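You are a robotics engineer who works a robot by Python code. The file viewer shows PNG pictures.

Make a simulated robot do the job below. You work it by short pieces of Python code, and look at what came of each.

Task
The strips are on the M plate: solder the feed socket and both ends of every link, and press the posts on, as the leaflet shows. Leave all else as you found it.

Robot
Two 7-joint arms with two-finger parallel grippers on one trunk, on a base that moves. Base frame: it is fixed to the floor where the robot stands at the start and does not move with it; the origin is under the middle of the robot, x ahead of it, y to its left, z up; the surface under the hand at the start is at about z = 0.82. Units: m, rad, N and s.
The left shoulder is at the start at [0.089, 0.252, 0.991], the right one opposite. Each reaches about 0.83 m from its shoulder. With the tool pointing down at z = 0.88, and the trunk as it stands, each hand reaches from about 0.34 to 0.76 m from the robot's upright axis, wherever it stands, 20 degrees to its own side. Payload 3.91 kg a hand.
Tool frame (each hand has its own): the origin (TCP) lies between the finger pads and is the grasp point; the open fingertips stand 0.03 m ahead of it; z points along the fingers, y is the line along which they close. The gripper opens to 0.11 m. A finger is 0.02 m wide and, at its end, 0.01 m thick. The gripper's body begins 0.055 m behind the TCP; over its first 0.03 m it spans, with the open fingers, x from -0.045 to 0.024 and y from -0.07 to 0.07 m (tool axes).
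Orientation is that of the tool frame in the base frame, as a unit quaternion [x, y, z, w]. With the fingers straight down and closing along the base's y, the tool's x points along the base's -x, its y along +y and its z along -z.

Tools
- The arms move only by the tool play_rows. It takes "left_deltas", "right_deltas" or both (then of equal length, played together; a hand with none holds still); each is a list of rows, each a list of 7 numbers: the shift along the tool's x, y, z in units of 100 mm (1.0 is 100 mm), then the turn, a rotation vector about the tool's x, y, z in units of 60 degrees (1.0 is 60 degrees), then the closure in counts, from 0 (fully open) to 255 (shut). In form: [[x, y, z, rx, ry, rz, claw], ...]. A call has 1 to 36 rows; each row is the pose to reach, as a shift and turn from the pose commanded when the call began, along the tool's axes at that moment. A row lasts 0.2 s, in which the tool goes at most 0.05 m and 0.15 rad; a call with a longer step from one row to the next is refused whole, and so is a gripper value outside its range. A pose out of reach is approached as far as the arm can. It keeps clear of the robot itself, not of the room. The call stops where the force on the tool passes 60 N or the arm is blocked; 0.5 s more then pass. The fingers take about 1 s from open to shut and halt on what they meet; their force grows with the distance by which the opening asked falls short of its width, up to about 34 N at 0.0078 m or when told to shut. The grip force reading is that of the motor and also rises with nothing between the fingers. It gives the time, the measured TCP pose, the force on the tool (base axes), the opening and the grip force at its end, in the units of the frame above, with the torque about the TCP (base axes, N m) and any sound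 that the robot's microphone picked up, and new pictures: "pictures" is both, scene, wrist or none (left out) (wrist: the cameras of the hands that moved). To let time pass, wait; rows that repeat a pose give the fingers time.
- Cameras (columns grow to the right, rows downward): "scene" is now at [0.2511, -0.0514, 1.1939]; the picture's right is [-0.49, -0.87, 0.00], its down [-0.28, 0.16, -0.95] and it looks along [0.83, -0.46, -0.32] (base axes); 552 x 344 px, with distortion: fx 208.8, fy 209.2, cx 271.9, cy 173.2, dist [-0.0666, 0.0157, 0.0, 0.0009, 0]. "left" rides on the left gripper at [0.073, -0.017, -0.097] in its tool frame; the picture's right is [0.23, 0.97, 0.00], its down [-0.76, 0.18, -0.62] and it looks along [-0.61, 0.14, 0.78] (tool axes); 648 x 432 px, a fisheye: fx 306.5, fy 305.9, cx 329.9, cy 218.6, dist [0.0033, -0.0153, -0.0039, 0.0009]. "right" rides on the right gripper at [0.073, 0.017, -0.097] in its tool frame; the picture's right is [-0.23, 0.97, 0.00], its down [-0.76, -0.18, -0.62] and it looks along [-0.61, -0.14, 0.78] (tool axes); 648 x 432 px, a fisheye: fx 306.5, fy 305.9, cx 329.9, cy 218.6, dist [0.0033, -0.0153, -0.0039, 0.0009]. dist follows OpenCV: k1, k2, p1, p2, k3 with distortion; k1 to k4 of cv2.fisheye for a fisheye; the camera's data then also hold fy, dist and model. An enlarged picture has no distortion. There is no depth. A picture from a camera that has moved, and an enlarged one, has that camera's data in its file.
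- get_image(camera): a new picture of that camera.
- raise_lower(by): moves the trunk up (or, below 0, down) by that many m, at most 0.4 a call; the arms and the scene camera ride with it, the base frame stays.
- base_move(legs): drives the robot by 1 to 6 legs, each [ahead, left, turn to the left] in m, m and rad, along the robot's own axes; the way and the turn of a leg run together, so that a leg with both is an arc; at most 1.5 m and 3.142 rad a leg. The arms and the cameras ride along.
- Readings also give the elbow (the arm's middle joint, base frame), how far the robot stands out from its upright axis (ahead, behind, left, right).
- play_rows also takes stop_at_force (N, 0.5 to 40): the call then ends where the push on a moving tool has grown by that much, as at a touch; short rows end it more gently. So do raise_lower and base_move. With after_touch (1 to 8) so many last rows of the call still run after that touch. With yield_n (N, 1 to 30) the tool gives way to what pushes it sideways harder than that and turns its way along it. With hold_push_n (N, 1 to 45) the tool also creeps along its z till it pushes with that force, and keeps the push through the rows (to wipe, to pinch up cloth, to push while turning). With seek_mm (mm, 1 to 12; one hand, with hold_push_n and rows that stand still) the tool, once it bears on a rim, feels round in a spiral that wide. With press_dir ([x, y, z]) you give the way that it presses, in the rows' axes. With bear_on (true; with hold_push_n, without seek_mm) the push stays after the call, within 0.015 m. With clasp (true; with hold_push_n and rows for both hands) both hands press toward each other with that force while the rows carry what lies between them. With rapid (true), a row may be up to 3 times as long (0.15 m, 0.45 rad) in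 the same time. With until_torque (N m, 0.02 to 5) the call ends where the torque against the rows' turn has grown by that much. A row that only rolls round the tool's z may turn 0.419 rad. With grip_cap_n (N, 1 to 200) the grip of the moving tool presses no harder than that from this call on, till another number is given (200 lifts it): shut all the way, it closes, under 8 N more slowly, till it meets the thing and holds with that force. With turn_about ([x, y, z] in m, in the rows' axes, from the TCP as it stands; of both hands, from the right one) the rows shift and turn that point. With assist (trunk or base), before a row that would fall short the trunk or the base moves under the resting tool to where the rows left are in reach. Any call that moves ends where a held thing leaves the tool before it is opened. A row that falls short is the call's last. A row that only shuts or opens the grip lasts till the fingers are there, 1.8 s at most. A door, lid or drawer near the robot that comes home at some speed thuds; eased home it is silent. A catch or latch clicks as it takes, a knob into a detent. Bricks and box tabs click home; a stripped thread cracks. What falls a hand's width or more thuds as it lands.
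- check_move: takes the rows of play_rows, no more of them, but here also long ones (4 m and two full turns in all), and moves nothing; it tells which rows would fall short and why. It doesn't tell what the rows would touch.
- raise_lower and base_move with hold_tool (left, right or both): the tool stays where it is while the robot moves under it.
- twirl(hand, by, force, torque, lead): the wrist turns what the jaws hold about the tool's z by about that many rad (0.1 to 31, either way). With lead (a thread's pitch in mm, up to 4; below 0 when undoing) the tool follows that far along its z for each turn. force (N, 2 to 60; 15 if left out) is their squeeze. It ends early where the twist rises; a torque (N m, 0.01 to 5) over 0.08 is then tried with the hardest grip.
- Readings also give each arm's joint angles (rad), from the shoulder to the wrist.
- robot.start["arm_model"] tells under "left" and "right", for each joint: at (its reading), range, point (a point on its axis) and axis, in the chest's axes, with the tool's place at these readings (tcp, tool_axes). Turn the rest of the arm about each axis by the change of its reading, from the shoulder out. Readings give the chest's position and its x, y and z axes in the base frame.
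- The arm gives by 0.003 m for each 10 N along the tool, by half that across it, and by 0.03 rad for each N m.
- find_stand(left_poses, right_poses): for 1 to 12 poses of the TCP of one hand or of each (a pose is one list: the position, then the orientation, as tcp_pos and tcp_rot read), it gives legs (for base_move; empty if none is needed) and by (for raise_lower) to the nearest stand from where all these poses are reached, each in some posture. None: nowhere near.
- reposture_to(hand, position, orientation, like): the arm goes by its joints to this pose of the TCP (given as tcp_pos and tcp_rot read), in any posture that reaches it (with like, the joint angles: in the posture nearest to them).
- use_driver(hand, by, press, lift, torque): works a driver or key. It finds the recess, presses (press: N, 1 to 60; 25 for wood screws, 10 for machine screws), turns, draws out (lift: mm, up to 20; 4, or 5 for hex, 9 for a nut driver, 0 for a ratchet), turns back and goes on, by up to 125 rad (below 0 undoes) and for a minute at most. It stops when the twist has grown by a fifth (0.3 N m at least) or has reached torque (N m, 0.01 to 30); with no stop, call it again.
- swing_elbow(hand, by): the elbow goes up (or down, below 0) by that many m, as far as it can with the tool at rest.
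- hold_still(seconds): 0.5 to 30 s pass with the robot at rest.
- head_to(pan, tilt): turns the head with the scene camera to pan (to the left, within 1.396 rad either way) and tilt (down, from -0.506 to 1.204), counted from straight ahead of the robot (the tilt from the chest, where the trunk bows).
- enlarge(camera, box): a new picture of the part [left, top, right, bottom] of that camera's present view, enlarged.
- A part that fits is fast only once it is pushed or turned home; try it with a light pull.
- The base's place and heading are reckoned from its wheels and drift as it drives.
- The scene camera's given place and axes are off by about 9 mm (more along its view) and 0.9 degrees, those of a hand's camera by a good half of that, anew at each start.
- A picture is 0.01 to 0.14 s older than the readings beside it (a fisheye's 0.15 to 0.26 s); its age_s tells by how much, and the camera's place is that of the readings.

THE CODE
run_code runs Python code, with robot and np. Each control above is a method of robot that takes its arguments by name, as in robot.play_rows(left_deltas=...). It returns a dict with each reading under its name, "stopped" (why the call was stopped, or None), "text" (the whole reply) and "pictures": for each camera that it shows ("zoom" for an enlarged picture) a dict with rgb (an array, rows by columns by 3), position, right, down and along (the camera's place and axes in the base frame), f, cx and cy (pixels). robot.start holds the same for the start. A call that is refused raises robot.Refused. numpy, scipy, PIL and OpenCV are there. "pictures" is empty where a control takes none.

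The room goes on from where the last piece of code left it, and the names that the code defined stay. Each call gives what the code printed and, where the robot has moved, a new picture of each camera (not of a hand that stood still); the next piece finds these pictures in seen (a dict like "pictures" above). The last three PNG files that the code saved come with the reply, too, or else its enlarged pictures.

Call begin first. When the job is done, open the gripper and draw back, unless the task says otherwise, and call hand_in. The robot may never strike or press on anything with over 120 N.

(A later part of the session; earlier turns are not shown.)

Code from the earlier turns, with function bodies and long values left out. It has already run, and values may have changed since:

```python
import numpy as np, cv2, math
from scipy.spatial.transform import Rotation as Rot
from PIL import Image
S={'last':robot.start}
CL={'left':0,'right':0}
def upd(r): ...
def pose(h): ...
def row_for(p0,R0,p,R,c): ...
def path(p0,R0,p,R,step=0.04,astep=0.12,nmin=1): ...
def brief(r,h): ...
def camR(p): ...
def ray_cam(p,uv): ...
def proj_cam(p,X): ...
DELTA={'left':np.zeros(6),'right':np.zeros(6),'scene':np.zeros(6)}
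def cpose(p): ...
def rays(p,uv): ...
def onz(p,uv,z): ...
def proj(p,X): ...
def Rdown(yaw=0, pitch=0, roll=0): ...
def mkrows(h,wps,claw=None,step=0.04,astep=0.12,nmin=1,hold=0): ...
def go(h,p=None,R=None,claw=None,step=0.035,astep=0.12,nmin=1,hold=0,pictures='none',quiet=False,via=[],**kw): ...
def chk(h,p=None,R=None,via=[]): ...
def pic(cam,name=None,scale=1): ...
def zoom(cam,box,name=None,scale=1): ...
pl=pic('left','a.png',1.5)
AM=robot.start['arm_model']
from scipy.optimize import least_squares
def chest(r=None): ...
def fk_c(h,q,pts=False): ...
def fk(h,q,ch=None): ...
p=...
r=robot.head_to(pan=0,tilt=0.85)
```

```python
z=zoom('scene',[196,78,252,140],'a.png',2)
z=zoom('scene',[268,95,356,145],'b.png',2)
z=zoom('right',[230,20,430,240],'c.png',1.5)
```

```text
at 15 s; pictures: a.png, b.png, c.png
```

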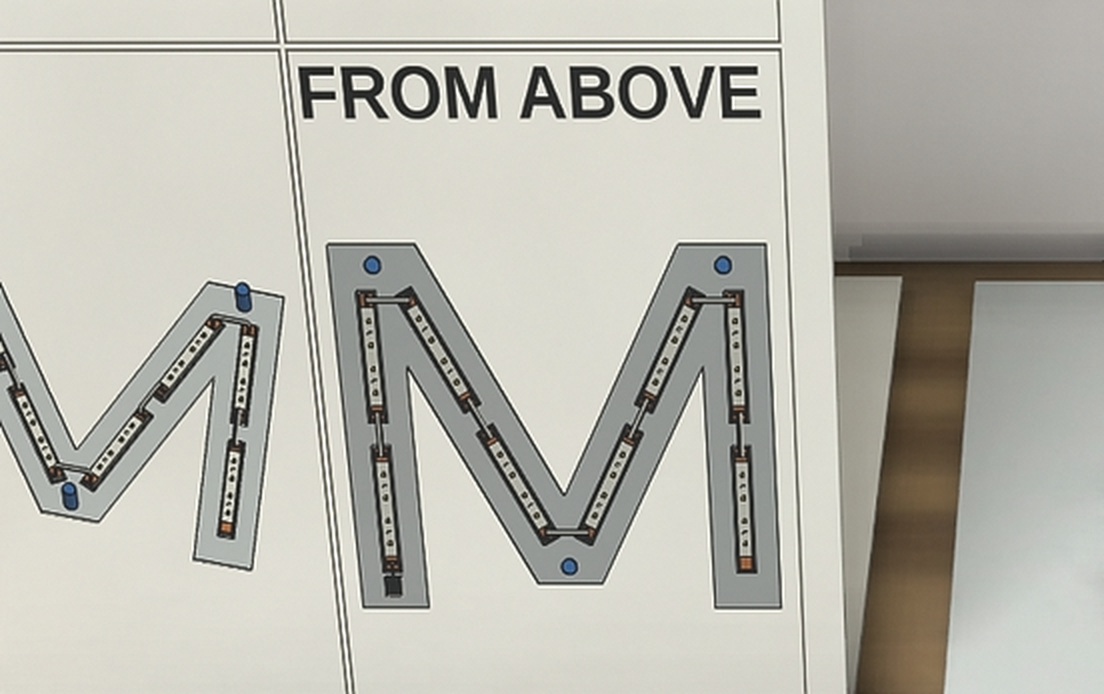

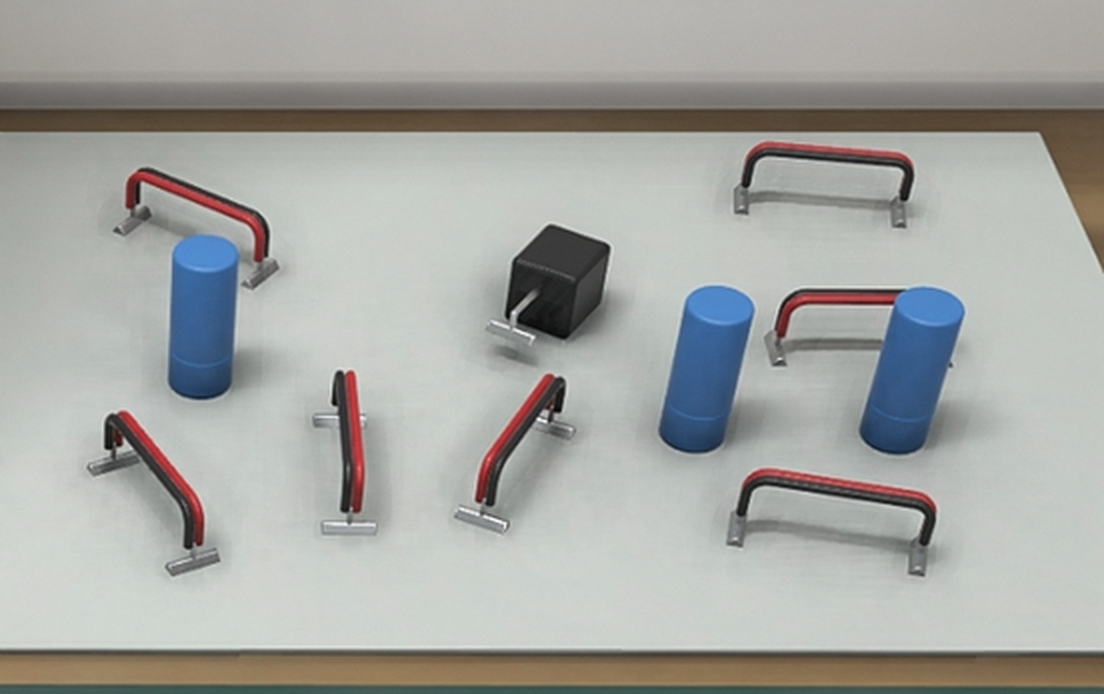

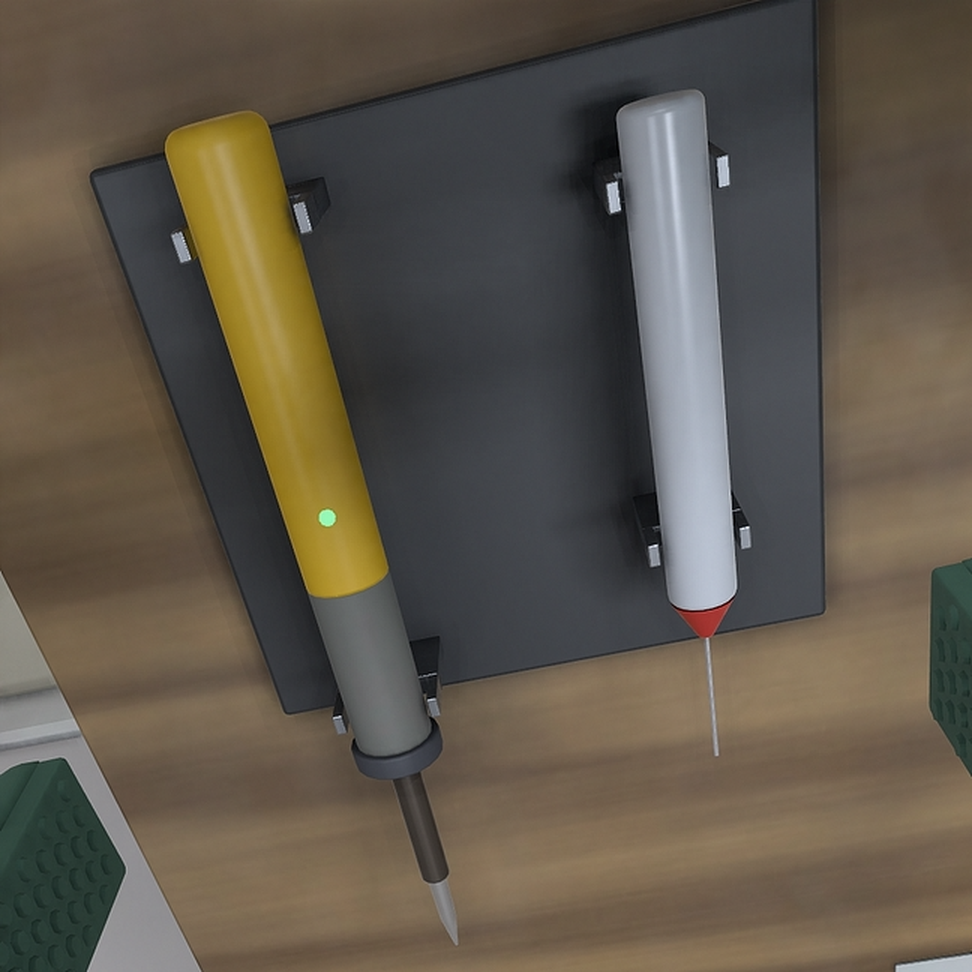

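```python
ps=pic('scene')
def padmask(rgb):
    f=rgb.astype(float); R,G,B=f[...,0],f[...,1],f[...,2]
    return ((R-B)/(R+1)>0.55)&((R-G)/(R+1)>0.33)&(R>90)&((R-G)/(R+1)<0.66)
m=padmask(ps['rgb']).astype(np.uint8)
n,lab,st,cen=cv2.connectedComponentsWithStats(m)
for i in range(1,n):
    if st[i,4]>8 and 140<cen[i][0]<400 and 150<cen[i][1]<300: print(st[i,4],cen[i].round(1),onz(ps,cen[i],0.828)[0])
print(ps['rgb'][268,164],ps['rgb'][273,376],ps['rgb'][200,420])
```

```text
11 [360.4 214.1] [ 0.5713 -0.3001  0.828 ]
14 [280.7 252.5] [ 0.5419 -0.1488  0.828 ]
21 [162.9 267.9] [0.56   0.0251 0.828 ]
26 [376.3 269.9] [ 0.4817 -0.2763  0.828 ]
[155  97  55] [111  77  51] [61 63 63]
at 15 s; pictures: none, as the robot has not moved
```

```python
z=zoom('scene',[130,140,410,315],'a.png',2)
def padblobs(rgb,amin=15):
    f=rgb.astype(float); R,G,B=f[...,0],f[...,1],f[...,2]
    m=(((R-B)/(R+1)>0.42)&((R-G)/(R+1)>0.25)&(R>70)).astype(np.uint8)
    n,lab,st,cen=cv2.connectedComponentsWithStats(m)
    return [(st[i,4],cen[i]) for i in range(1,n) if st[i,4]>amin]
for a,c in padblobs(z['rgb']):
    if a<600: print(a,c.round(1),onz(z,c,0.828)[0])
```

```text
46 [ 8.5 34.4] [0.822  0.1172 0.828 ]
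50 [171.4  42.7] [ 0.7628 -0.0637  0.828 ]
50 [140.5  42.5] [ 0.7715 -0.0299  0.828 ]
48 [386.3  43.3] [ 0.7026 -0.2984  0.828 ]
49 [417.6  43.5] [ 0.6937 -0.3324  0.828 ]
75 [199.3 101.2] [ 0.6735 -0.0852  0.828 ]
80 [356.  101.9] [ 0.6347 -0.2354  0.828 ]
18 [ 15.7 105.7] [0.7119 0.0901 0.828 ]
85 [117.3 110.1] [ 0.6823 -0.0067  0.828 ]
81 [438.6 111.5] [ 0.6045 -0.3088  0.828 ]
91 [212.2 128.1] [ 0.6393 -0.0935  0.828 ]
91 [342.1 128.8] [ 0.6088 -0.2114  0.828 ]
95 [106.6 142. ] [0.6481 0.002  0.828 ]
106 [448.5 143.6] [ 0.5704 -0.2999  0.828 ]
159 [253.8 215.2] [ 0.55   -0.1151  0.828 ]
158 [297.5 215.4] [ 0.5413 -0.1489  0.828 ]
194 [ 70.3 248.1] [0.5596 0.0249 0.828 ]
205 [481.9 251.9] [ 0.481  -0.2763  0.828 ]
at 15 s; pictures: a.png
```

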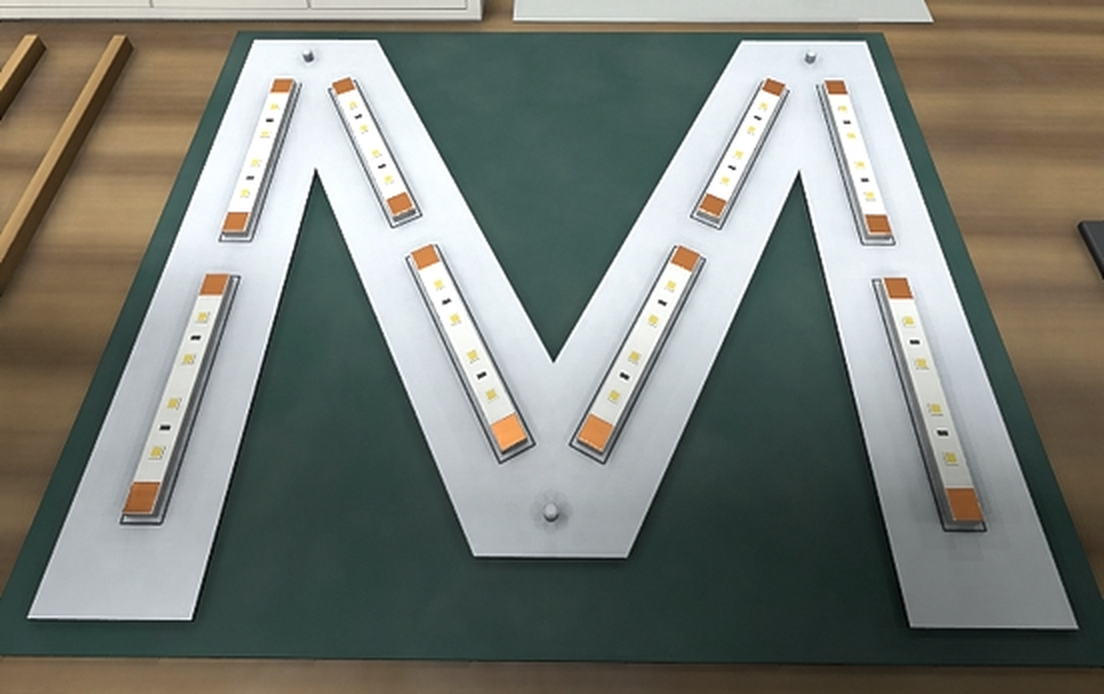

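```python
PAD0=np.array([(0.5596,0.0249),(0.6481,0.002),(0.6823,-0.0067),(0.7715,-0.0299),(0.7628,-0.0637),(0.6735,-0.0852),(0.6393,-0.0935),(0.55,-0.1151),(0.5413,-0.1489),(0.6088,-0.2114),(0.6347,-0.2354),(0.7026,-0.2984),(0.6937,-0.3324),(0.6045,-0.3088),(0.5704,-0.2999),(0.481,-0.2763)])
PAD=np.c_[PAD0,np.full(16,0.828)]
TH=-0.253; O=np.array([0.1892,-0.0484,0]); RW=Rot.from_euler('z',TH)
def W(u,v,z): return O+RW.apply([u,v,z])
def toW(p): return RW.inv().apply(np.array(p)-O)
def RD(yaw=0,pitch=0,roll=0): return Rdown(TH+yaw,pitch,roll)
print(toW(PAD))
print(toW(pose('left')[0]),toW(pose('right')[0]))
MOUNT={'left':np.array([0.073,-0.017,-0.097]),'right':np.array([0.073,0.017,-0.097])}
tests=[(W(0.42,-0.1,0.98),RD(0,0)),(W(0.42,0.05,0.96),RD(0.5,0)),(W(0.33,0.0,0.87),RD(0,0)),(W(0.33,0.0,0.87),RD(1.57,0)),(W(0.33,0.0,0.87),RD(-1.57,0)),(W(0.75,-0.17,0.86),RD(0,0)),(W(0.75,-0.17,0.86),RD(1.57,0)),(W(0.75,-0.17,0.86),RD(-1.57,0)),(W(0.68,-0.03,0.86),RD(0.5,0)),(W(0.57,0.16,0.87),RD(1.57,0))]
for p,R in tests: print(toW(p),chk('right',p,R))
```

```text
[[ 0.3403  0.1637  0.828 ]
 [ 0.4317  0.1637  0.828 ]
 [ 0.467   0.1638  0.828 ]
 [ 0.5591  0.1637  0.828 ]
 [ 0.5592  0.1288  0.828 ]
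 [ 0.4781  0.0856  0.828 ]
 [ 0.4471  0.069   0.828 ]
 [ 0.366   0.0257  0.828 ]
 [ 0.366  -0.0092  0.828 ]
 [ 0.447  -0.0528  0.828 ]
 [ 0.4781 -0.0695  0.828 ]
 [ 0.5596 -0.1135  0.828 ]
 [ 0.5595 -0.1487  0.828 ]
 [ 0.4673 -0.1482  0.828 ]
 [ 0.432  -0.1481  0.828 ]
 [ 0.3396 -0.1476  0.828 ]]
[0.4198 0.2855 1.049 ] [ 0.3747 -0.3417  1.0404]
[ 0.42 -0.1   0.98] right hand would fall short: row 7 (row 7: joint 2 at its end (1 is at the shoulder); short by 0.006 m and 0.0 rad; another posture of the arm reaches the last pose; with assist the robot looks for a place from which the rows are in reach)
[0.42 0.05 0.96] right hand would fall short: row 7, 8, 9, 10, 11 (row 7: joint 2 at its end (1 is at the shoulder); short by 0.011 m and 0.017 rad; another posture of the arm reaches the last pose; with assist the robot looks for a place from which the rows are in reach)
[0.33 0.   0.87] right hand would fall short: row 7, 8, 9, 10 (row 7: the arm would meet the robot's body; short by 0.011 m and 0.0 rad; another posture of the arm reaches the last pose; with assist the robot looks for a place from which the rows are in reach)
[0.33 0.   0.87] right hand would fall short: row 10, 11, 12, 13 (row 10: joint 2 at its end (1 is at the shoulder); short by 0.02 m and 0.087 rad; another posture of the arm reaches the last pose; with assist the robot looks for a place from which the rows are in reach)
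[0.33 0.   0.87] right hand would fall short: row 11, 12, 13, 14 (row 11: joint 2 at its end (1 is at the shoulder); short by 0.027 m and 0.105 rad; another posture of the arm reaches the last pose; with assist the robot looks for a place from which the rows are in reach)
[ 0.75 -0.17  0.86] right hand would fall short: row 9, 10, 11, 12 (row 9: joint 2 at its end (1 is at the shoulder); short by 0.033 m and 0.0 rad; no clear posture reaches the last pose from here; it does with the base 0.1 m ahead and 0.0 to the left; it does with the tool turned by [0.262, -0.454, 0.0] rad about the base axes; with assist the robot looks for a place from which the rows are in reach)
[ 0.75 -0.17  0.86] right hand would fall short: row 9, 10, 11, 12, 13 (row 9: joint 2 at its end (1 is at the shoulder); short by 0.007 m and 0.017 rad; no clear posture reaches the last pose from here; it does with the base 0.1 m ahead and 0.0 to the left; it does with the tool turned by [-0.14, -0.506, 0.0] rad about the base axes; with assist the robot looks for a place from which the rows are in reach)
[ 0.75 -0.17  0.86] right hand would fall short: row 10, 11, 12, 13, 14 (row 10: joint 2 at its end (1 is at the shoulder); short by 0.017 m and 0.052 rad; no clear posture reaches the last pose from here; it does with the base 0.1 m ahead and 0.0 to the left; it does with the tool turned by [0.262, -0.454, 0.0] rad about the base axes; with assist the robot looks for a place from which the rows are in reach)
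[ 0.68 -0.03  0.86] right hand would fall short: row 8, 9, 10, 11, 12 (row 8: joint 2 at its end (1 is at the shoulder); short by 0.035 m and 0.035 rad; another posture of the arm reaches the last pose; with assist the robot looks for a place from which the rows are in reach)
[0.57 0.16 0.87] right hand would fall short: row 7, 8, 9, 10, 11, 12, 13, 14, 15 (row 7: joint 2 at its end (1 is at the shoulder); short by 0.008 m and 0.017 rad; no clear posture reaches the last pose from here; it does with the base 0.071 m ahead and 0.071 to the left; it does with the tool turned by [0.14, -0.227, 0.0] rad about the base axes; with assist the robot looks for a place from which the rows are in reach)
at 15 s; pictures: scene
```

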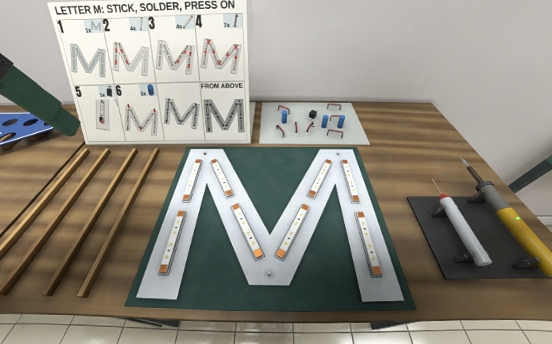

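```python
z=zoom('scene',[268,95,356,145])
feet={'A':[(132,221),(261,273)],'B':[(111,463),(192,561)],'C':[(339,420),(349,527)],'D':[(551,427),(481,519)],'E':[(741,199),(899,212)],'F':[(776,348),(935,352)],'G':[(736,529),(918,558)]}
for k,v in feet.items():
    P=toW(onz(z,np.array(v)/2,0.822)); print(k,P.mean(0),np.linalg.norm(P[0]-P[1]).round(4),np.degrees(np.arctan2(*(P[1]-P[0])[[1,0]])).round(1))
for k,v in {'p1':(200,380),'p2':(692,432),'p3':(893,433),'sock':(556,305)}.items(): print(k,toW(onz(z,np.array(v)/2,0.822)))
def ik(h,p,R,q0,ch=None,w=0.003,margin=0.05):
    c,Rc=ch or chest(); pc=Rc.inv().apply(np.array(p)-c); Rt=(Rc.inv()*R).as_matrix()
    rg=np.array(AM[h]['range']); lo,hi=rg[:,0]+margin,rg[:,1]-margin
    q0=np.clip(q0,lo+1e-3,hi-1e-3)
    def f(q):
        pp,RR=fk_c(h,q); return np.r_[pp-pc,0.2*cv2.Rodrigues(Rt.T@RR)[0].ravel(),w*(q-q0)]
    s=least_squares(f,q0,bounds=(lo,hi),max_nfev=60)
    return s.x,np.linalg.norm(s.fun[:6])
qR0=np.array([2.4,0.6,1.2,1.5,-1.7,-1.8,-1.0])
rng=np.random.default_rng(0)
rg=np.array(AM['right']['range'])
for i in range(14):
    q,e=ik('right',W(0.48,-0.1,0.87),RD(0),rng.uniform(rg[:,0],rg[:,1]),w=0.0003)
    if e<0.002: print(q.round(2),toW(fk('right',q)[2][3]))
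```

```text
A [ 0.7589 -0.0261  0.822 ] 0.035 -126.4
B [ 0.6638 -0.0141  0.822 ] 0.0349 -153.6
C [ 0.6767 -0.0535  0.822 ] 0.0354 179.3
D [ 0.677  -0.0886  0.822 ] 0.0353 150.0
E [ 0.7767 -0.169   0.822 ] 0.0354 -98.5
F [ 0.72   -0.1658  0.822 ] 0.0337 -92.1
G [ 0.6545 -0.1469  0.822 ] 0.0352 -104.5
p1 [[ 0.7082 -0.0254  0.822 ]]
p2 [[ 0.6907 -0.1262  0.822 ]]
p3 [[ 0.6906 -0.1676  0.822 ]]
sock [[ 0.7365 -0.1039  0.822 ]]
[ 2.11  0.51 -1.25  1.91 -1.55  1.86 -1.74] [ 0.4005 -0.3849  0.9719]
[ 2.34  0.55 -1.52  1.91 -1.42  1.65 -1.76] [ 0.3934 -0.3949  1.0319]
[ 2.02  0.47 -1.13  1.91  1.53 -1.96  1.4 ] [ 0.4018 -0.3758  0.9455]
[ 2.46  0.54 -1.66  1.91 -1.35  1.54 -1.78] [ 0.3876 -0.3945  1.0626]
[ 2.02  0.47 -1.13  1.91  1.53 -1.96  1.4 ] [ 0.4018 -0.3758  0.9455]
at 15 s; pictures: 047_zoom.png
```

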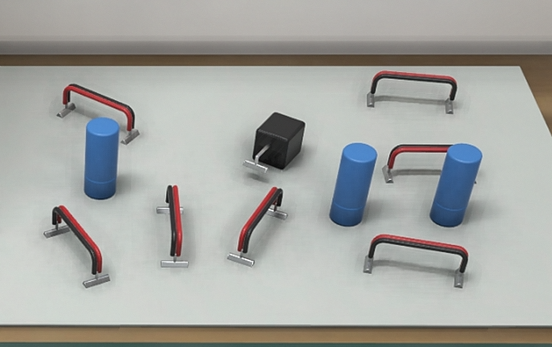

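```python
p=W(0.42,-0.25,1.04); R=RD(0,0.15)
q,e=ik('right',p,R,np.array([2.6,0.8,-1.6,1.91,1.8,-1.6,1.2])); print(q,e,toW(fk('right',q)[2]))
r=robot.reposture_to(hand='right',position=p.tolist(),orientation=R.as_quat().tolist(),like=q.tolist()); upd(r); print(r['text'])
for p,R in tests: print(toW(p),chk('right',p,R))
```

```text
[ 2.8067  0.978  -1.4813  2.0644  2.0278 -1.8489  1.1708] 1.541639590142675e-05 [[ 0.0946 -0.1803  0.9894]
 [ 0.0952 -0.2503  0.9894]
 [ 0.1418 -0.3328  1.0211]
 [ 0.2692 -0.5083  1.1112]
 [ 0.3228 -0.4351  1.1594]
 [ 0.3917 -0.25    1.2278]
 [ 0.3999 -0.25    1.1735]]
t: 20.5
left_tcp_pos: [0.6672, 0.1229, 1.0491]
left_tcp_rot: [0.123, 0.981, -0.017, 0.148]
left_ft_force: [-0.5, -0.2, 0.6]
left_ft_torque: [-0.02, 0.0, -0.03]
left_opening: 0.11
left_grasp_force: 0.1
left_joint angles: [2.794, 1.072, -1.408, 2.119, 1.916, -1.847, 1.1]
left_elbow: [0.5551, 0.4096, 1.0935]
right_tcp_pos: [0.533, -0.396, 1.0404]
right_tcp_rot: [0.126, 0.989, -0.01, 0.073]
right_ft_force: [-0.5, -0.1, 0.5]
right_ft_torque: [0.0, -0.04, 0.0]
right_opening: 0.1099
right_grasp_force: 0.0
right_joint angles: [2.784, 0.976, -1.45, 2.063, 2.023, -1.868, 1.178]
right_elbow: [0.3256, -0.6061, 1.109]
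trunk travel left (down, up): [-0.249, 0.265]
robot x, y, heading: [0.1894, -0.0485, -0.239]
stands out: [0.45, 0.321, 0.599, 0.579]
chest position: [0.2646, -0.066, 1.0011]
chest axes: [[0.7817, -0.1953, -0.5923], [0.2423, 0.9702, 0.0], [0.5746, -0.1435, 0.8057]]
head pan, tilt: [-0.002, 0.85]
[ 0.42 -0.1   0.98] every row is in reach
[0.42 0.05 0.96] every row is in reach
[0.33 0.   0.87] every row is in reach
[0.33 0.   0.87] every row is in reach
[0.33 0.   0.87] right hand would fall short: row 13, 14 (row 13: joint 1, 7 at its end (1 is at the shoulder); short by 0.023 m and 0.122 rad; another posture of the arm reaches the last pose; with assist the robot looks for a place from which the rows are in reach)
[ 0.75 -0.17  0.86] right hand would fall short: row 10 (row 10: the arm is stretched; short by 0.021 m and 0.0 rad; no clear posture reaches the last pose from here; it does with the base 0.1 m ahead and 0.0 to the left; it does with the tool turned by [0.262, -0.454, 0.0] rad about the base axes; with assist the robot looks for a place from which the rows are in reach)
[ 0.75 -0.17  0.86] right hand would fall short: row 14 (row 14: the arm is stretched; short by 0.022 m and 0.087 rad; no clear posture reaches the last pose from here; it does with the base 0.1 m ahead and 0.0 to the left; it does with the tool turned by [-0.14, -0.506, 0.0] rad about the base axes; with assist the robot looks for a place from which the rows are in reach)
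[ 0.75 -0.17  0.86] right hand would fall short: row 14 (row 14: the arm is stretched; short by 0.022 m and 0.087 rad; no clear posture reaches the last pose from here; it does with the base 0.1 m ahead and 0.0 to the left; it does with the tool turned by [0.262, -0.454, 0.0] rad about the base axes; with assist the robot looks for a place from which the rows are in reach)
[ 0.68 -0.03  0.86] every row is in reach
[0.57 0.16 0.87] right hand would fall short: row 13, 14 (row 13: the arm would meet the robot's body; short by 0.014 m and 0.052 rad; no clear posture reaches the last pose from here; it does with the base 0.071 m ahead and 0.071 to the left; it does with the tool turned by [0.14, -0.227, 0.0] rad about the base axes; with assist the robot looks for a place from which the rows are in reach)
at 21 s; pictures: scene, right
```

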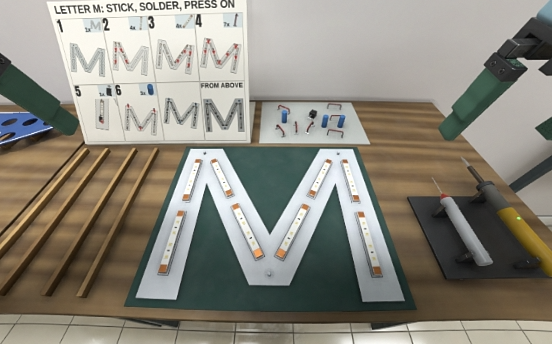

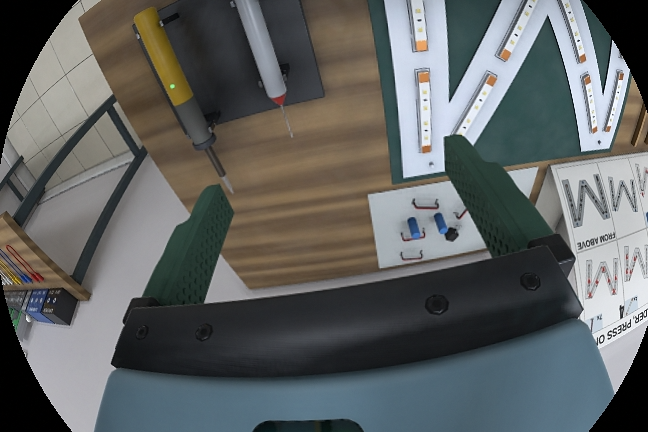

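```python
VIEWS=[]
def snap(h,boxes=([170,0,490,290],)):
    out=[]
    for b in boxes:
        z=zoom(h,b); z['tcp']=pose(h); out.append(z)
    return out
def still(t=0.5):
    r=robot.hold_still(seconds=t); upd(r); return r
poses=[(W(0.36,-0.10,0.98),RD(0,0)),(W(0.36,0.0,0.95),RD(0.5,0)),(W(0.45,-0.02,0.93),RD(0.9,-0.1)),(W(0.46,-0.12,0.93),RD(1.5,0.0)),(W(0.45,-0.10,0.90),RD(0.0,0.0)),(W(0.42,-0.05,0.92),RD(-0.7,0.0)),(W(0.45,0.0,0.94),RD(-1.2,0.1)),(W(0.38,-0.03,0.90),RD(0,0.25)),(W(0.5,-0.1,0.95),RD(0.2,-0.35)),(W(0.52,-0.13,0.89),RD(0.6,0.0,0.25)),(W(0.44,0.0,0.90),RD(0.3,0.0,-0.25))]
for p,R in poses:
    c=chk('right',p,R)
    if 'every' not in c: print('skip',c[:120]); continue
    r=go('right',p,R,quiet=True); still()
    print(toW(pose('right')[0]),np.linalg.norm(pose('right')[0]-p).round(4),(pose('right')[1].inv()*R).magnitude().round(4),S['last']['chest position'])
    VIEWS+=snap('right')
def sheet(ims,name,cols=4,w=400):
    ims=[cv2.resize(i,(w,int(i.shape[0]*w/i.shape[1])),interpolation=cv2.INTER_AREA) for i in ims]
    hh=max(i.shape[0] for i in ims); rows=(len(ims)+cols-1)//cols
    out=np.zeros((rows*hh,cols*w,3),np.uint8)
    for k,i in enumerate(ims): out[(k//cols)*hh:(k//cols)*hh+i.shape[0],(k%cols)*w:(k%cols+1)*w]=i
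    Image.fromarray(out).save(name)
def draw(p,X,col=(255,0,255),r=3,im=None):
    im=p['rgb'].copy() if im is None else im
    for u in proj(p,X):
        if np.all(np.abs(u)<5000): cv2.circle(im,(int(round(u[0]*16)),int(round(u[1]*16))),r*16,col,1,cv2.LINE_AA,4)
    return im
sheet([draw(v,PAD) for v in VIEWS],'a.png')
```

```text
Traceback (most recent call last):
  File "code16", line 15, in <module>
    print(toW(pose('right')[0]),np.linalg.norm(pose('right')[0]-p).round(4),(pose('right')[1].inv()*R).magnitude().round(4),S['last']['chest position'])
                                                                            ^^^^^^^^^^^^^^^^^^^^^^^^^^^^^^^^^^^^^^^^^^^^
AttributeError: 'float' object has no attribute 'round'
at 22 s; pictures: scene, right
```

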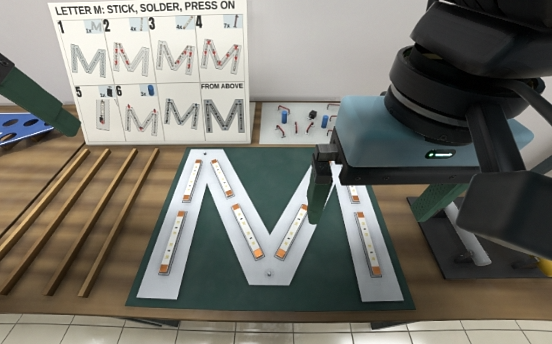

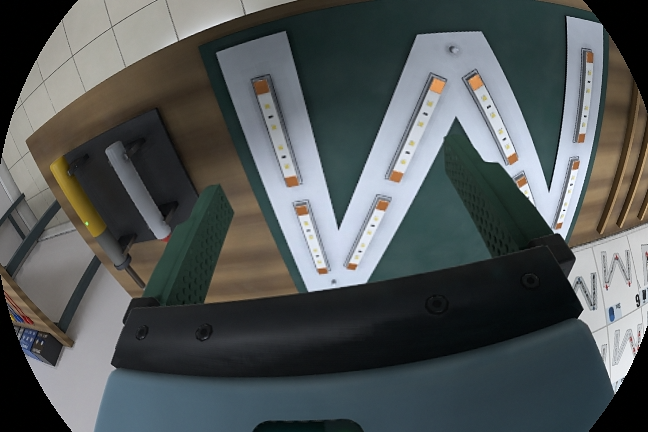

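```python
poses[9]=(W(0.52,-0.13,0.905),RD(0.6,0.0,0.25)); poses[10]=(W(0.44,0.0,0.91),RD(0.3,0.0,-0.25))
def collect(h,poses):
    for p,R in poses:
        c=chk(h,p,R)
        if 'every' not in c: print('skip',c[:120]); continue
        r=go(h,p,R,quiet=True); still()
        print(toW(pose(h)[0]),round(np.linalg.norm(pose(h)[0]-p),4),round((pose(h)[1].inv()*R).magnitude(),4),S['last']['chest position'])
        VIEWS.extend(snap(h))
collect('right',poses)
def sheet(ims,name,cols=4,w=400):
    ims=[cv2.resize(i,(w,int(i.shape[0]*w/i.shape[1])),interpolation=cv2.INTER_AREA) for i in ims]
    hh=max(i.shape[0] for i in ims); rows=(len(ims)+cols-1)//cols
    out=np.zeros((rows*hh,cols*w,3),np.uint8)
    for k,i in enumerate(ims): out[(k//cols)*hh:(k//cols)*hh+i.shape[0],(k%cols)*w:(k%cols+1)*w]=i
    Image.fromarray(out).save(name)
def draw(p,X,col=(255,0,255),r=3,im=None):
    im=p['rgb'].copy() if im is None else im
    for u in proj(p,X):
        if np.all(np.abs(u)<5000): cv2.circle(im,(int(round(u[0]*16)),int(round(u[1]*16))),r*16,col,1,cv2.LINE_AA,4)
    return im
sheet([draw(v,PAD) for v in VIEWS],'a.png')
```

```text
[ 0.3611 -0.0997  0.9787] 0.0018 0.006 [0.2649, -0.0652, 1.0035]
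[ 0.3608 -0.0003  0.9527] 0.0028 0.0067 [0.2649, -0.0653, 1.0035]
[ 0.4483 -0.0203  0.9309] 0.002 0.0088 [0.2642, -0.066, 1.0044]
[ 0.4624 -0.1191  0.928 ] 0.0033 0.0063 [0.2638, -0.0653, 1.006]
[ 0.4486 -0.1005  0.9012] 0.0019 0.0063 [0.2654, -0.0653, 0.9983]
[ 0.4223 -0.0497  0.9201] 0.0023 0.0056 [0.2643, -0.0662, 1.0034]
[ 0.4482 -0.0022  0.9408] 0.0029 0.0052 [0.2652, -0.0662, 0.9988]
[ 0.3799 -0.0279  0.899 ] 0.0023 0.0029 [0.2646, -0.066, 1.0005]
[ 0.501  -0.1015  0.9511] 0.0021 0.0063 [0.2645, -0.066, 1.0007]
[ 0.5192 -0.1296  0.9043] 0.0012 0.0055 [0.2664, -0.0664, 0.9986]
[0.4388 0.0015 0.9085] 0.0024 0.0039 [0.2659, -0.0661, 0.997]
at 46 s; pictures: scene, right, a.png
```

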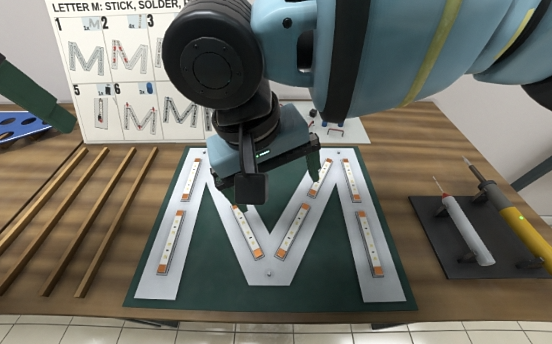

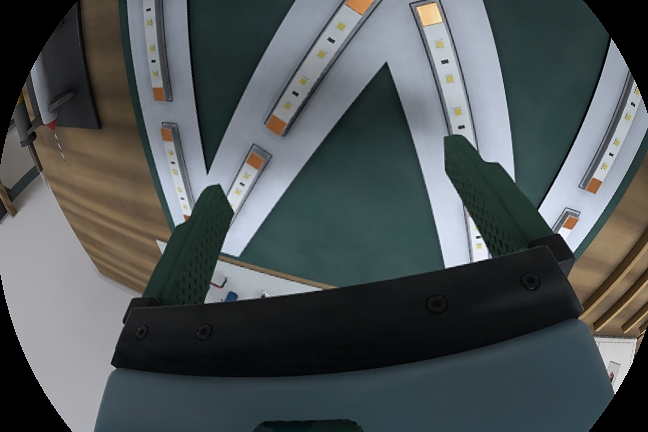

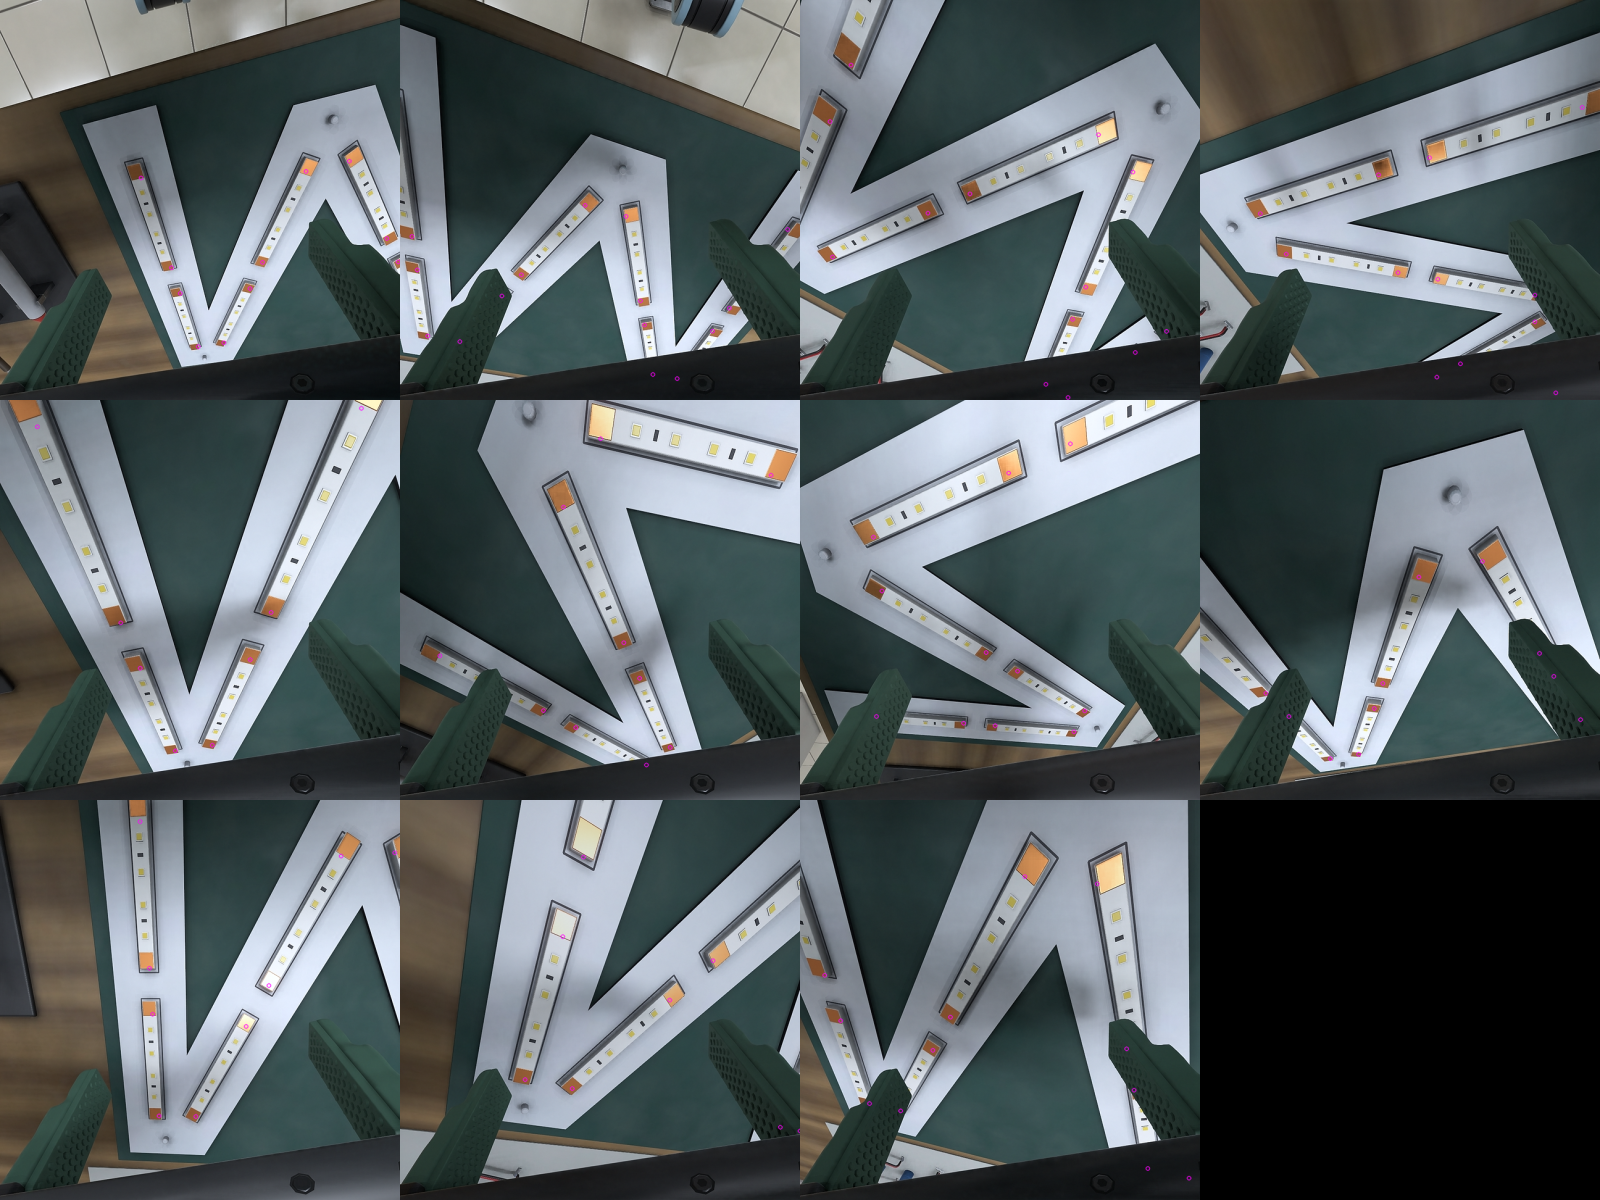

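```python
go('right',W(0.42,-0.30,1.02),RD(0,0.15),via=[(W(0.44,-0.05,0.98),RD(0.1,0.1))])
posesL=[(W(0.38,0.11,0.98),RD(0,0.05)),(W(0.36,0.02,0.95),RD(-0.5,0)),(W(0.45,0.03,0.93),RD(-0.9,-0.1)),(W(0.46,0.13,0.93),RD(-1.5,0.0)),(W(0.45,0.11,0.90),RD(0.0,0.0)),(W(0.42,0.06,0.92),RD(0.7,0.0)),(W(0.45,0.02,0.94),RD(1.2,0.1)),(W(0.38,0.04,0.90),RD(0,0.25)),(W(0.5,0.11,0.95),RD(-0.2,-0.35)),(W(0.50,0.14,0.905),RD(-0.6,0.0,-0.25)),(W(0.44,0.02,0.91),RD(-0.3,0.0,0.25))]
collect('left',posesL)
sheet([draw(v,PAD) for v in VIEWS if v['cam']=='left'],'a.png')
```

```text
right t 48.3 pos [0.5215, -0.4447, 1.021] rot [0.127, 0.989, -0.007, 0.075] F [1.0, 0.5, -0.2] open 0.1099 gf 0.0 stop None
[0.3806 0.1092 0.979 ] 0.0014 0.0034 [0.2653, -0.0654, 0.9995]
[0.3596 0.0195 0.9507] 0.001 0.0045 [0.2651, -0.0655, 1.0008]
[0.4493 0.0328 0.9312] 0.0031 0.0021 [0.2661, -0.066, 0.9995]
[0.4619 0.1278 0.9291] 0.0031 0.0028 [0.2639, -0.0655, 1.0044]
[0.4482 0.1108 0.9001] 0.002 0.0028 [0.2636, -0.0649, 1.0072]
[0.4207 0.0614 0.9205] 0.0016 0.0054 [0.2644, -0.065, 1.0079]
[0.4502 0.0182 0.9397] 0.0019 0.0044 [0.2641, -0.0652, 1.0052]
[0.3799 0.0403 0.9008] 0.0009 0.0062 [0.2646, -0.0651, 1.0067]
[0.501  0.1095 0.9496] 0.0012 0.0086 [0.263, -0.066, 1.0077]
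[0.4982 0.1409 0.9057] 0.0021 0.0096 [0.2629, -0.066, 1.0079]
[0.4399 0.0179 0.9087] 0.0025 0.0044 [0.2639, -0.0647, 1.0051]
at 73 s; pictures: scene, right, left, a.png
```

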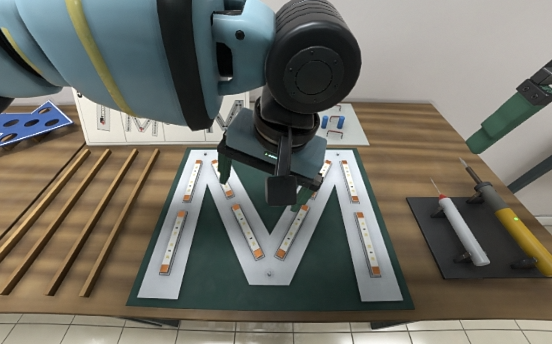

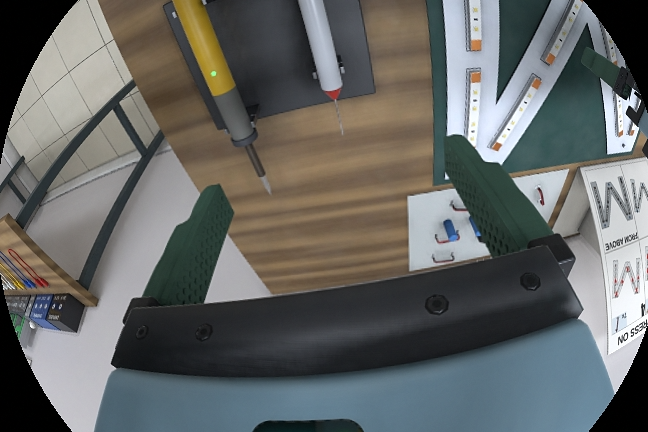

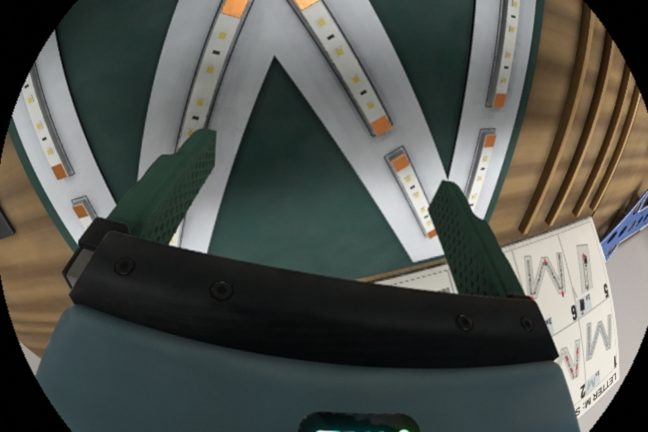

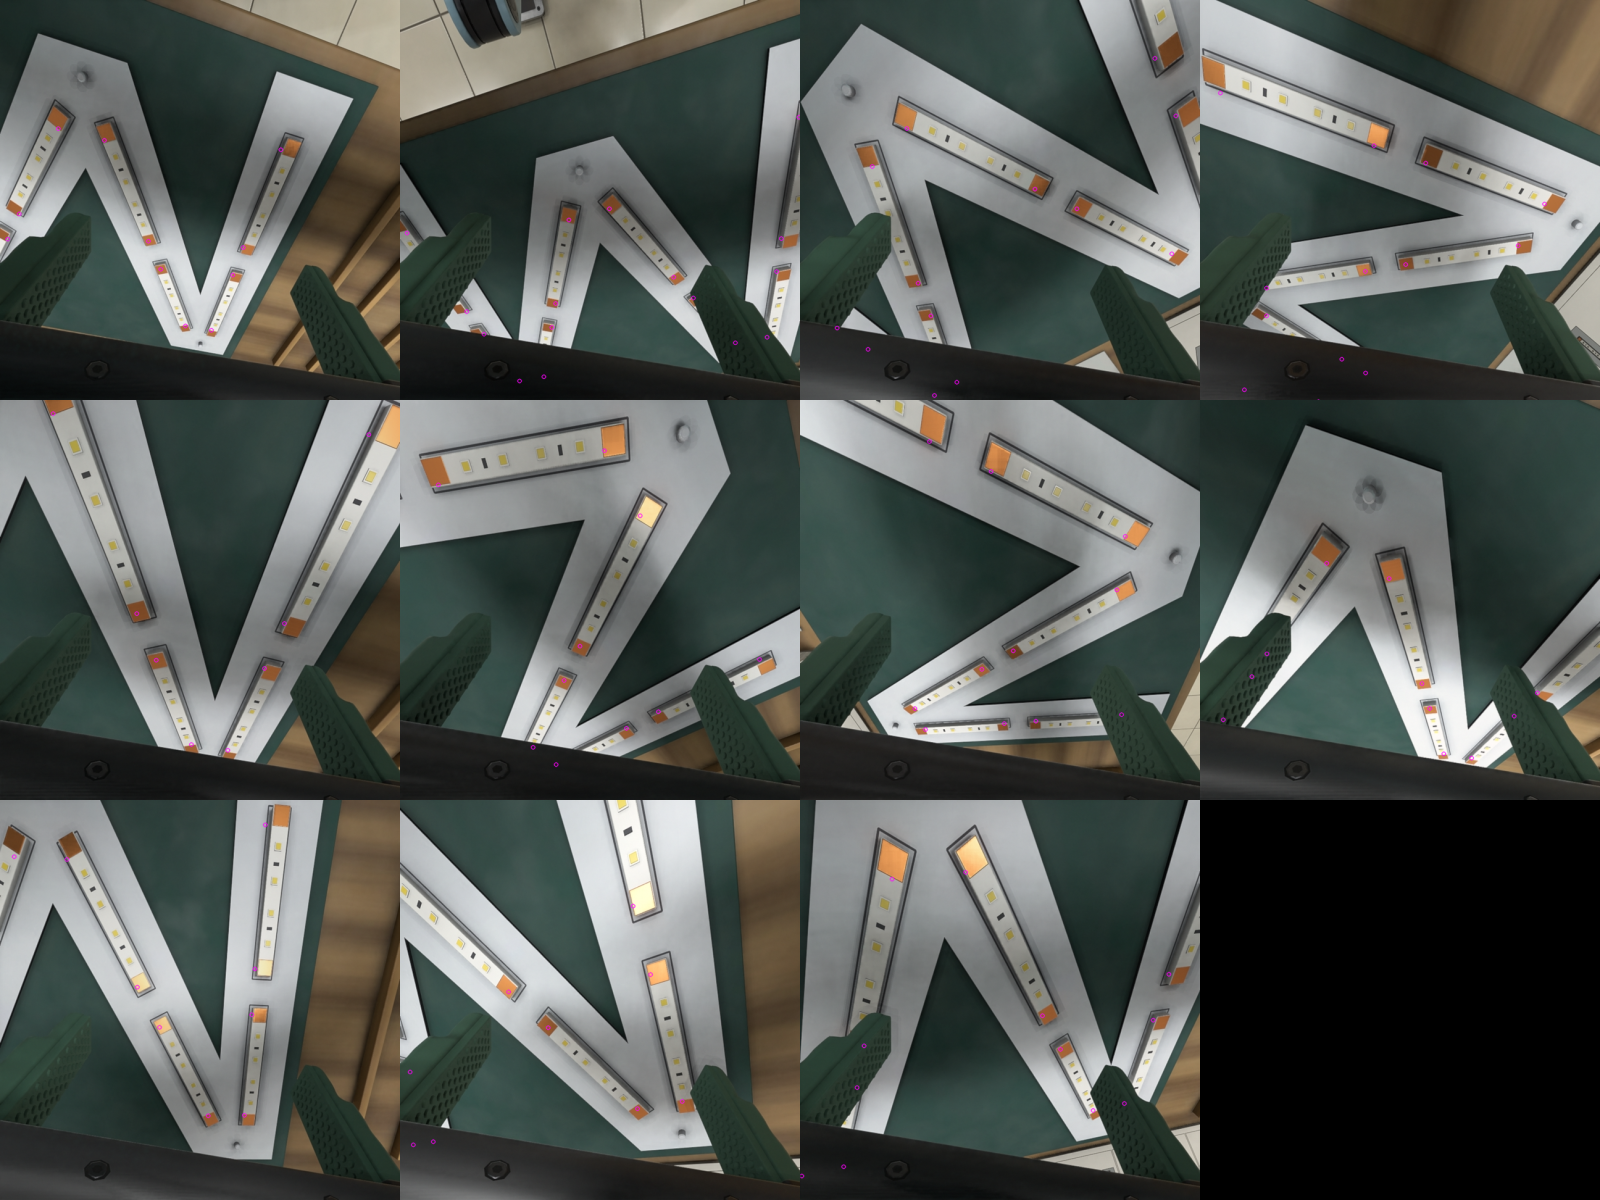

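```python
def ortho(p,C,half=0.014,res=0.0001,yaw=None,halfy=None):
    # top view, picture up = +u (yaw), picture right = -v
    yaw=TH if yaw is None else yaw
    hy=halfy or half
    n=int(2*half/res); m=int(2*hy/res)
    a=-(np.arange(n)-(n-1)/2)*res; b=-(np.arange(m)-(m-1)/2)*res
    A,B=np.meshgrid(a,b,indexing='ij')
    X=np.array(C)+Rot.from_euler('z',yaw).apply(np.c_[A.ravel(),B.ravel(),0*A.ravel()])
    c,R=cpose(p); Xc=R.inv().apply(X-c)
    uv=proj_cam(p,Xc); uv[Xc[:,2]<0.01]=-100
    uv=uv.astype(np.float32)
    im=cv2.remap(p['rgb'],uv[:,0].reshape(n,m),uv[:,1].reshape(n,m),cv2.INTER_LINEAR)
    return im,X.reshape(n,m,3)
def findpad(p,C,half=0.016):
    im,X=ortho(p,C,half,0.00015)
    f=im.astype(float); R,G,B=f[...,0],f[...,1],f[...,2]
    s=(R-B)/(R+G+B+1)
    if (s>0.12).sum()<500: return None
    s0=np.median(s[(s>0.12)&(R>60)]) if ((s>0.12)&(R>60)).any() else 0.3
    m=((s>max(0.07,s0*0.5))&(R>45)&(R>G+8)).astype(np.uint8)
    m=cv2.morphologyEx(m,cv2.MORPH_OPEN,np.ones((5,5),np.uint8))
    n,lab,st,cen=cv2.connectedComponentsWithStats(m)
    best=None
    for i in range(1,n):
        a=st[i,4]*0.15**2
        if 60<a<135 and st[i,0]>0 and st[i,1]>0 and st[i,0]+st[i,2]<m.shape[1] and st[i,1]+st[i,3]<m.shape[0]:
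            pts=np.argwhere(lab==i)[:,::-1].astype(np.float32); rr=cv2.minAreaRect(pts)
            fill=st[i,4]/((rr[1][0]+1)*(rr[1][1]+1))
            Xc=X[lab==i].mean(0)
            if fill>0.86 and max(rr[1])/min(rr[1])<1.25: best=(proj(p,Xc)[0],a,Xc,np.array(rr[1])*0.15)
    return best
def observe(views,P):
    obs=[]
    for j,v in enumerate(views):
        uv=proj(v,P); H,Wd=v['rgb'].shape[:2]
        for i in range(len(P)):
            if 15<uv[i,0]<Wd-15 and 15<uv[i,1]<H-15:
                b=findpad(v,P[i])
                if b: obs.append((j,i,b[0],b[1],b[3]))
    return obs
def bundle(obs):
    global PAD
    def unpack(x):
        DELTA['left']=x[:6]; DELTA['right']=x[6:12]
        return np.c_[x[12:44].reshape(16,2),np.full(16,x[44])]
    byv={}
    for o in obs: byv.setdefault(o[0],[]).append(o)
    def f(x):
        P=unpack(x); res=[]
        for j,os_ in byv.items():
            v=VIEWS[j]; c,d=rays(v,np.array([o[2] for o in os_])); D=P[[o[1] for o in os_]]-c
            res.append((np.cross(D,d)*1000).ravel())
        return np.concatenate(res)
    x0=np.r_[DELTA['left'],DELTA['right'],PAD[:,:2].ravel(),PAD[0,2]]
    s=least_squares(f,x0,loss='soft_l1',f_scale=0.3,x_scale=0.001)
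    PAD=unpack(s.x); e=np.linalg.norm(f(s.x).reshape(-1,3),axis=1)
    print(len(obs),'rms mm',np.sqrt((e**2).mean()),'median',np.median(e),DELTA,PAD[0,2])
    return e
for it in range(2):
    obs=observe(VIEWS,PAD); e=bundle(obs)
print(toW(PAD)); print(np.median([o[3] for o in obs]),np.median([sorted(o[4]) for o in obs],axis=0))
for j in range(len(VIEWS)):
    d=[onz(VIEWS[j],o[2],PAD[0,2])[0]-PAD[o[1]] for o in obs if o[0]==j]
    if d: print(j,len(d),(RW.inv().apply(np.mean(d,0))*1000).round(2),(np.std(d,0)*1000).round(2))
```

```text
161 rms mm 0.8127320689745469 median 0.6088299967538067 {'left': array([-0.0002, -0.0001,  0.0045, -0.0001,  0.0028, -0.0143]), 'right': array([-0.0022, -0.0002,  0.0018, -0.0022,  0.0072,  0.0011]), 'scene': array([0., 0., 0., 0., 0., 0.])} 0.8299317202380545
165 rms mm 0.8228936986689313 median 0.5911039402514264 {'left': array([-0.0001,  0.0001,  0.0042,  0.0001,  0.0026, -0.015 ]), 'right': array([-0.0023, -0.0001,  0.0016, -0.0024,  0.0078,  0.0005]), 'scene': array([0., 0., 0., 0., 0., 0.])} 0.8301575272077426
[[ 0.3393  0.1691  0.8302]
 [ 0.4325  0.1676  0.8302]
 [ 0.4681  0.1672  0.8302]
 [ 0.5615  0.1659  0.8302]
 [ 0.5611  0.1299  0.8302]
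 [ 0.4782  0.0871  0.8302]
 [ 0.4466  0.0707  0.8302]
 [ 0.3638  0.0278  0.8302]
 [ 0.3632 -0.0078  0.8302]
 [ 0.4449 -0.0531  0.8302]
 [ 0.4761 -0.0705  0.8302]
 [ 0.5576 -0.1157  0.8302]
 [ 0.557  -0.1513  0.8302]
 [ 0.464  -0.1503  0.8302]
 [ 0.4282 -0.15    0.8302]
 [ 0.3346 -0.1493  0.8302]]
114.3 [10.519 10.95 ]
0 10 [ 0.46 -1.05  0.  ] [0.16 0.51 0.  ]
1 9 [0.2  0.99 0.  ] [0.26 0.15 0.  ]
2 9 [0.64 0.09 0.  ] [0.21 0.24 0.  ]
3 7 [ 0.46 -0.02  0.  ] [0.35 0.23 0.  ]
4 6 [-1.57 -0.1   0.  ] [0.31 0.15 0.  ]
5 8 [-0.61  1.    0.  ] [0.29 0.38 0.  ]
6 10 [-0.21 -0.25  0.  ] [0.42 0.47 0.  ]
7 7 [-0.62  0.81  0.  ] [0.59 0.41 0.  ]
8 5 [-0.09  0.    0.  ] [0.04 0.36 0.  ]
9 4 [-0.41  0.29  0.  ] [0.15 0.1  0.  ]
10 6 [-0.14  0.43  0.  ] [0.15 0.37 0.  ]
11 10 [-0.22  0.05  0.  ] [0.19 0.17 0.  ]
12 8 [ 0.28 -0.38  0.  ] [0.23 0.23 0.  ]
13 9 [ 0.09 -0.11  0.  ] [0.15 0.21 0.  ]
14 8 [ 0.05 -0.35  0.  ] [0.16 0.2  0.  ]
15 5 [0.32 0.64 0.  ] [0.18 0.23 0.  ]
16 8 [0.37 0.05 0.  ] [0.24 0.18 0.  ]
17 10 [-0.24 -0.91  0.  ] [0.34 0.56 0.  ]
18 6 [-1.53 -1.13  0.  ] [0.18 0.17 0.  ]
19 8 [-0.04  1.5   0.  ] [0.4  0.23 0.  ]
20 5 [-0.36 -0.63  0.  ] [0.12 0.18 0.  ]
21 7 [0.07 0.01 0.  ] [0.27 0.24 0.  ]
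at 73 s; pictures: none, as the robot has not moved
```

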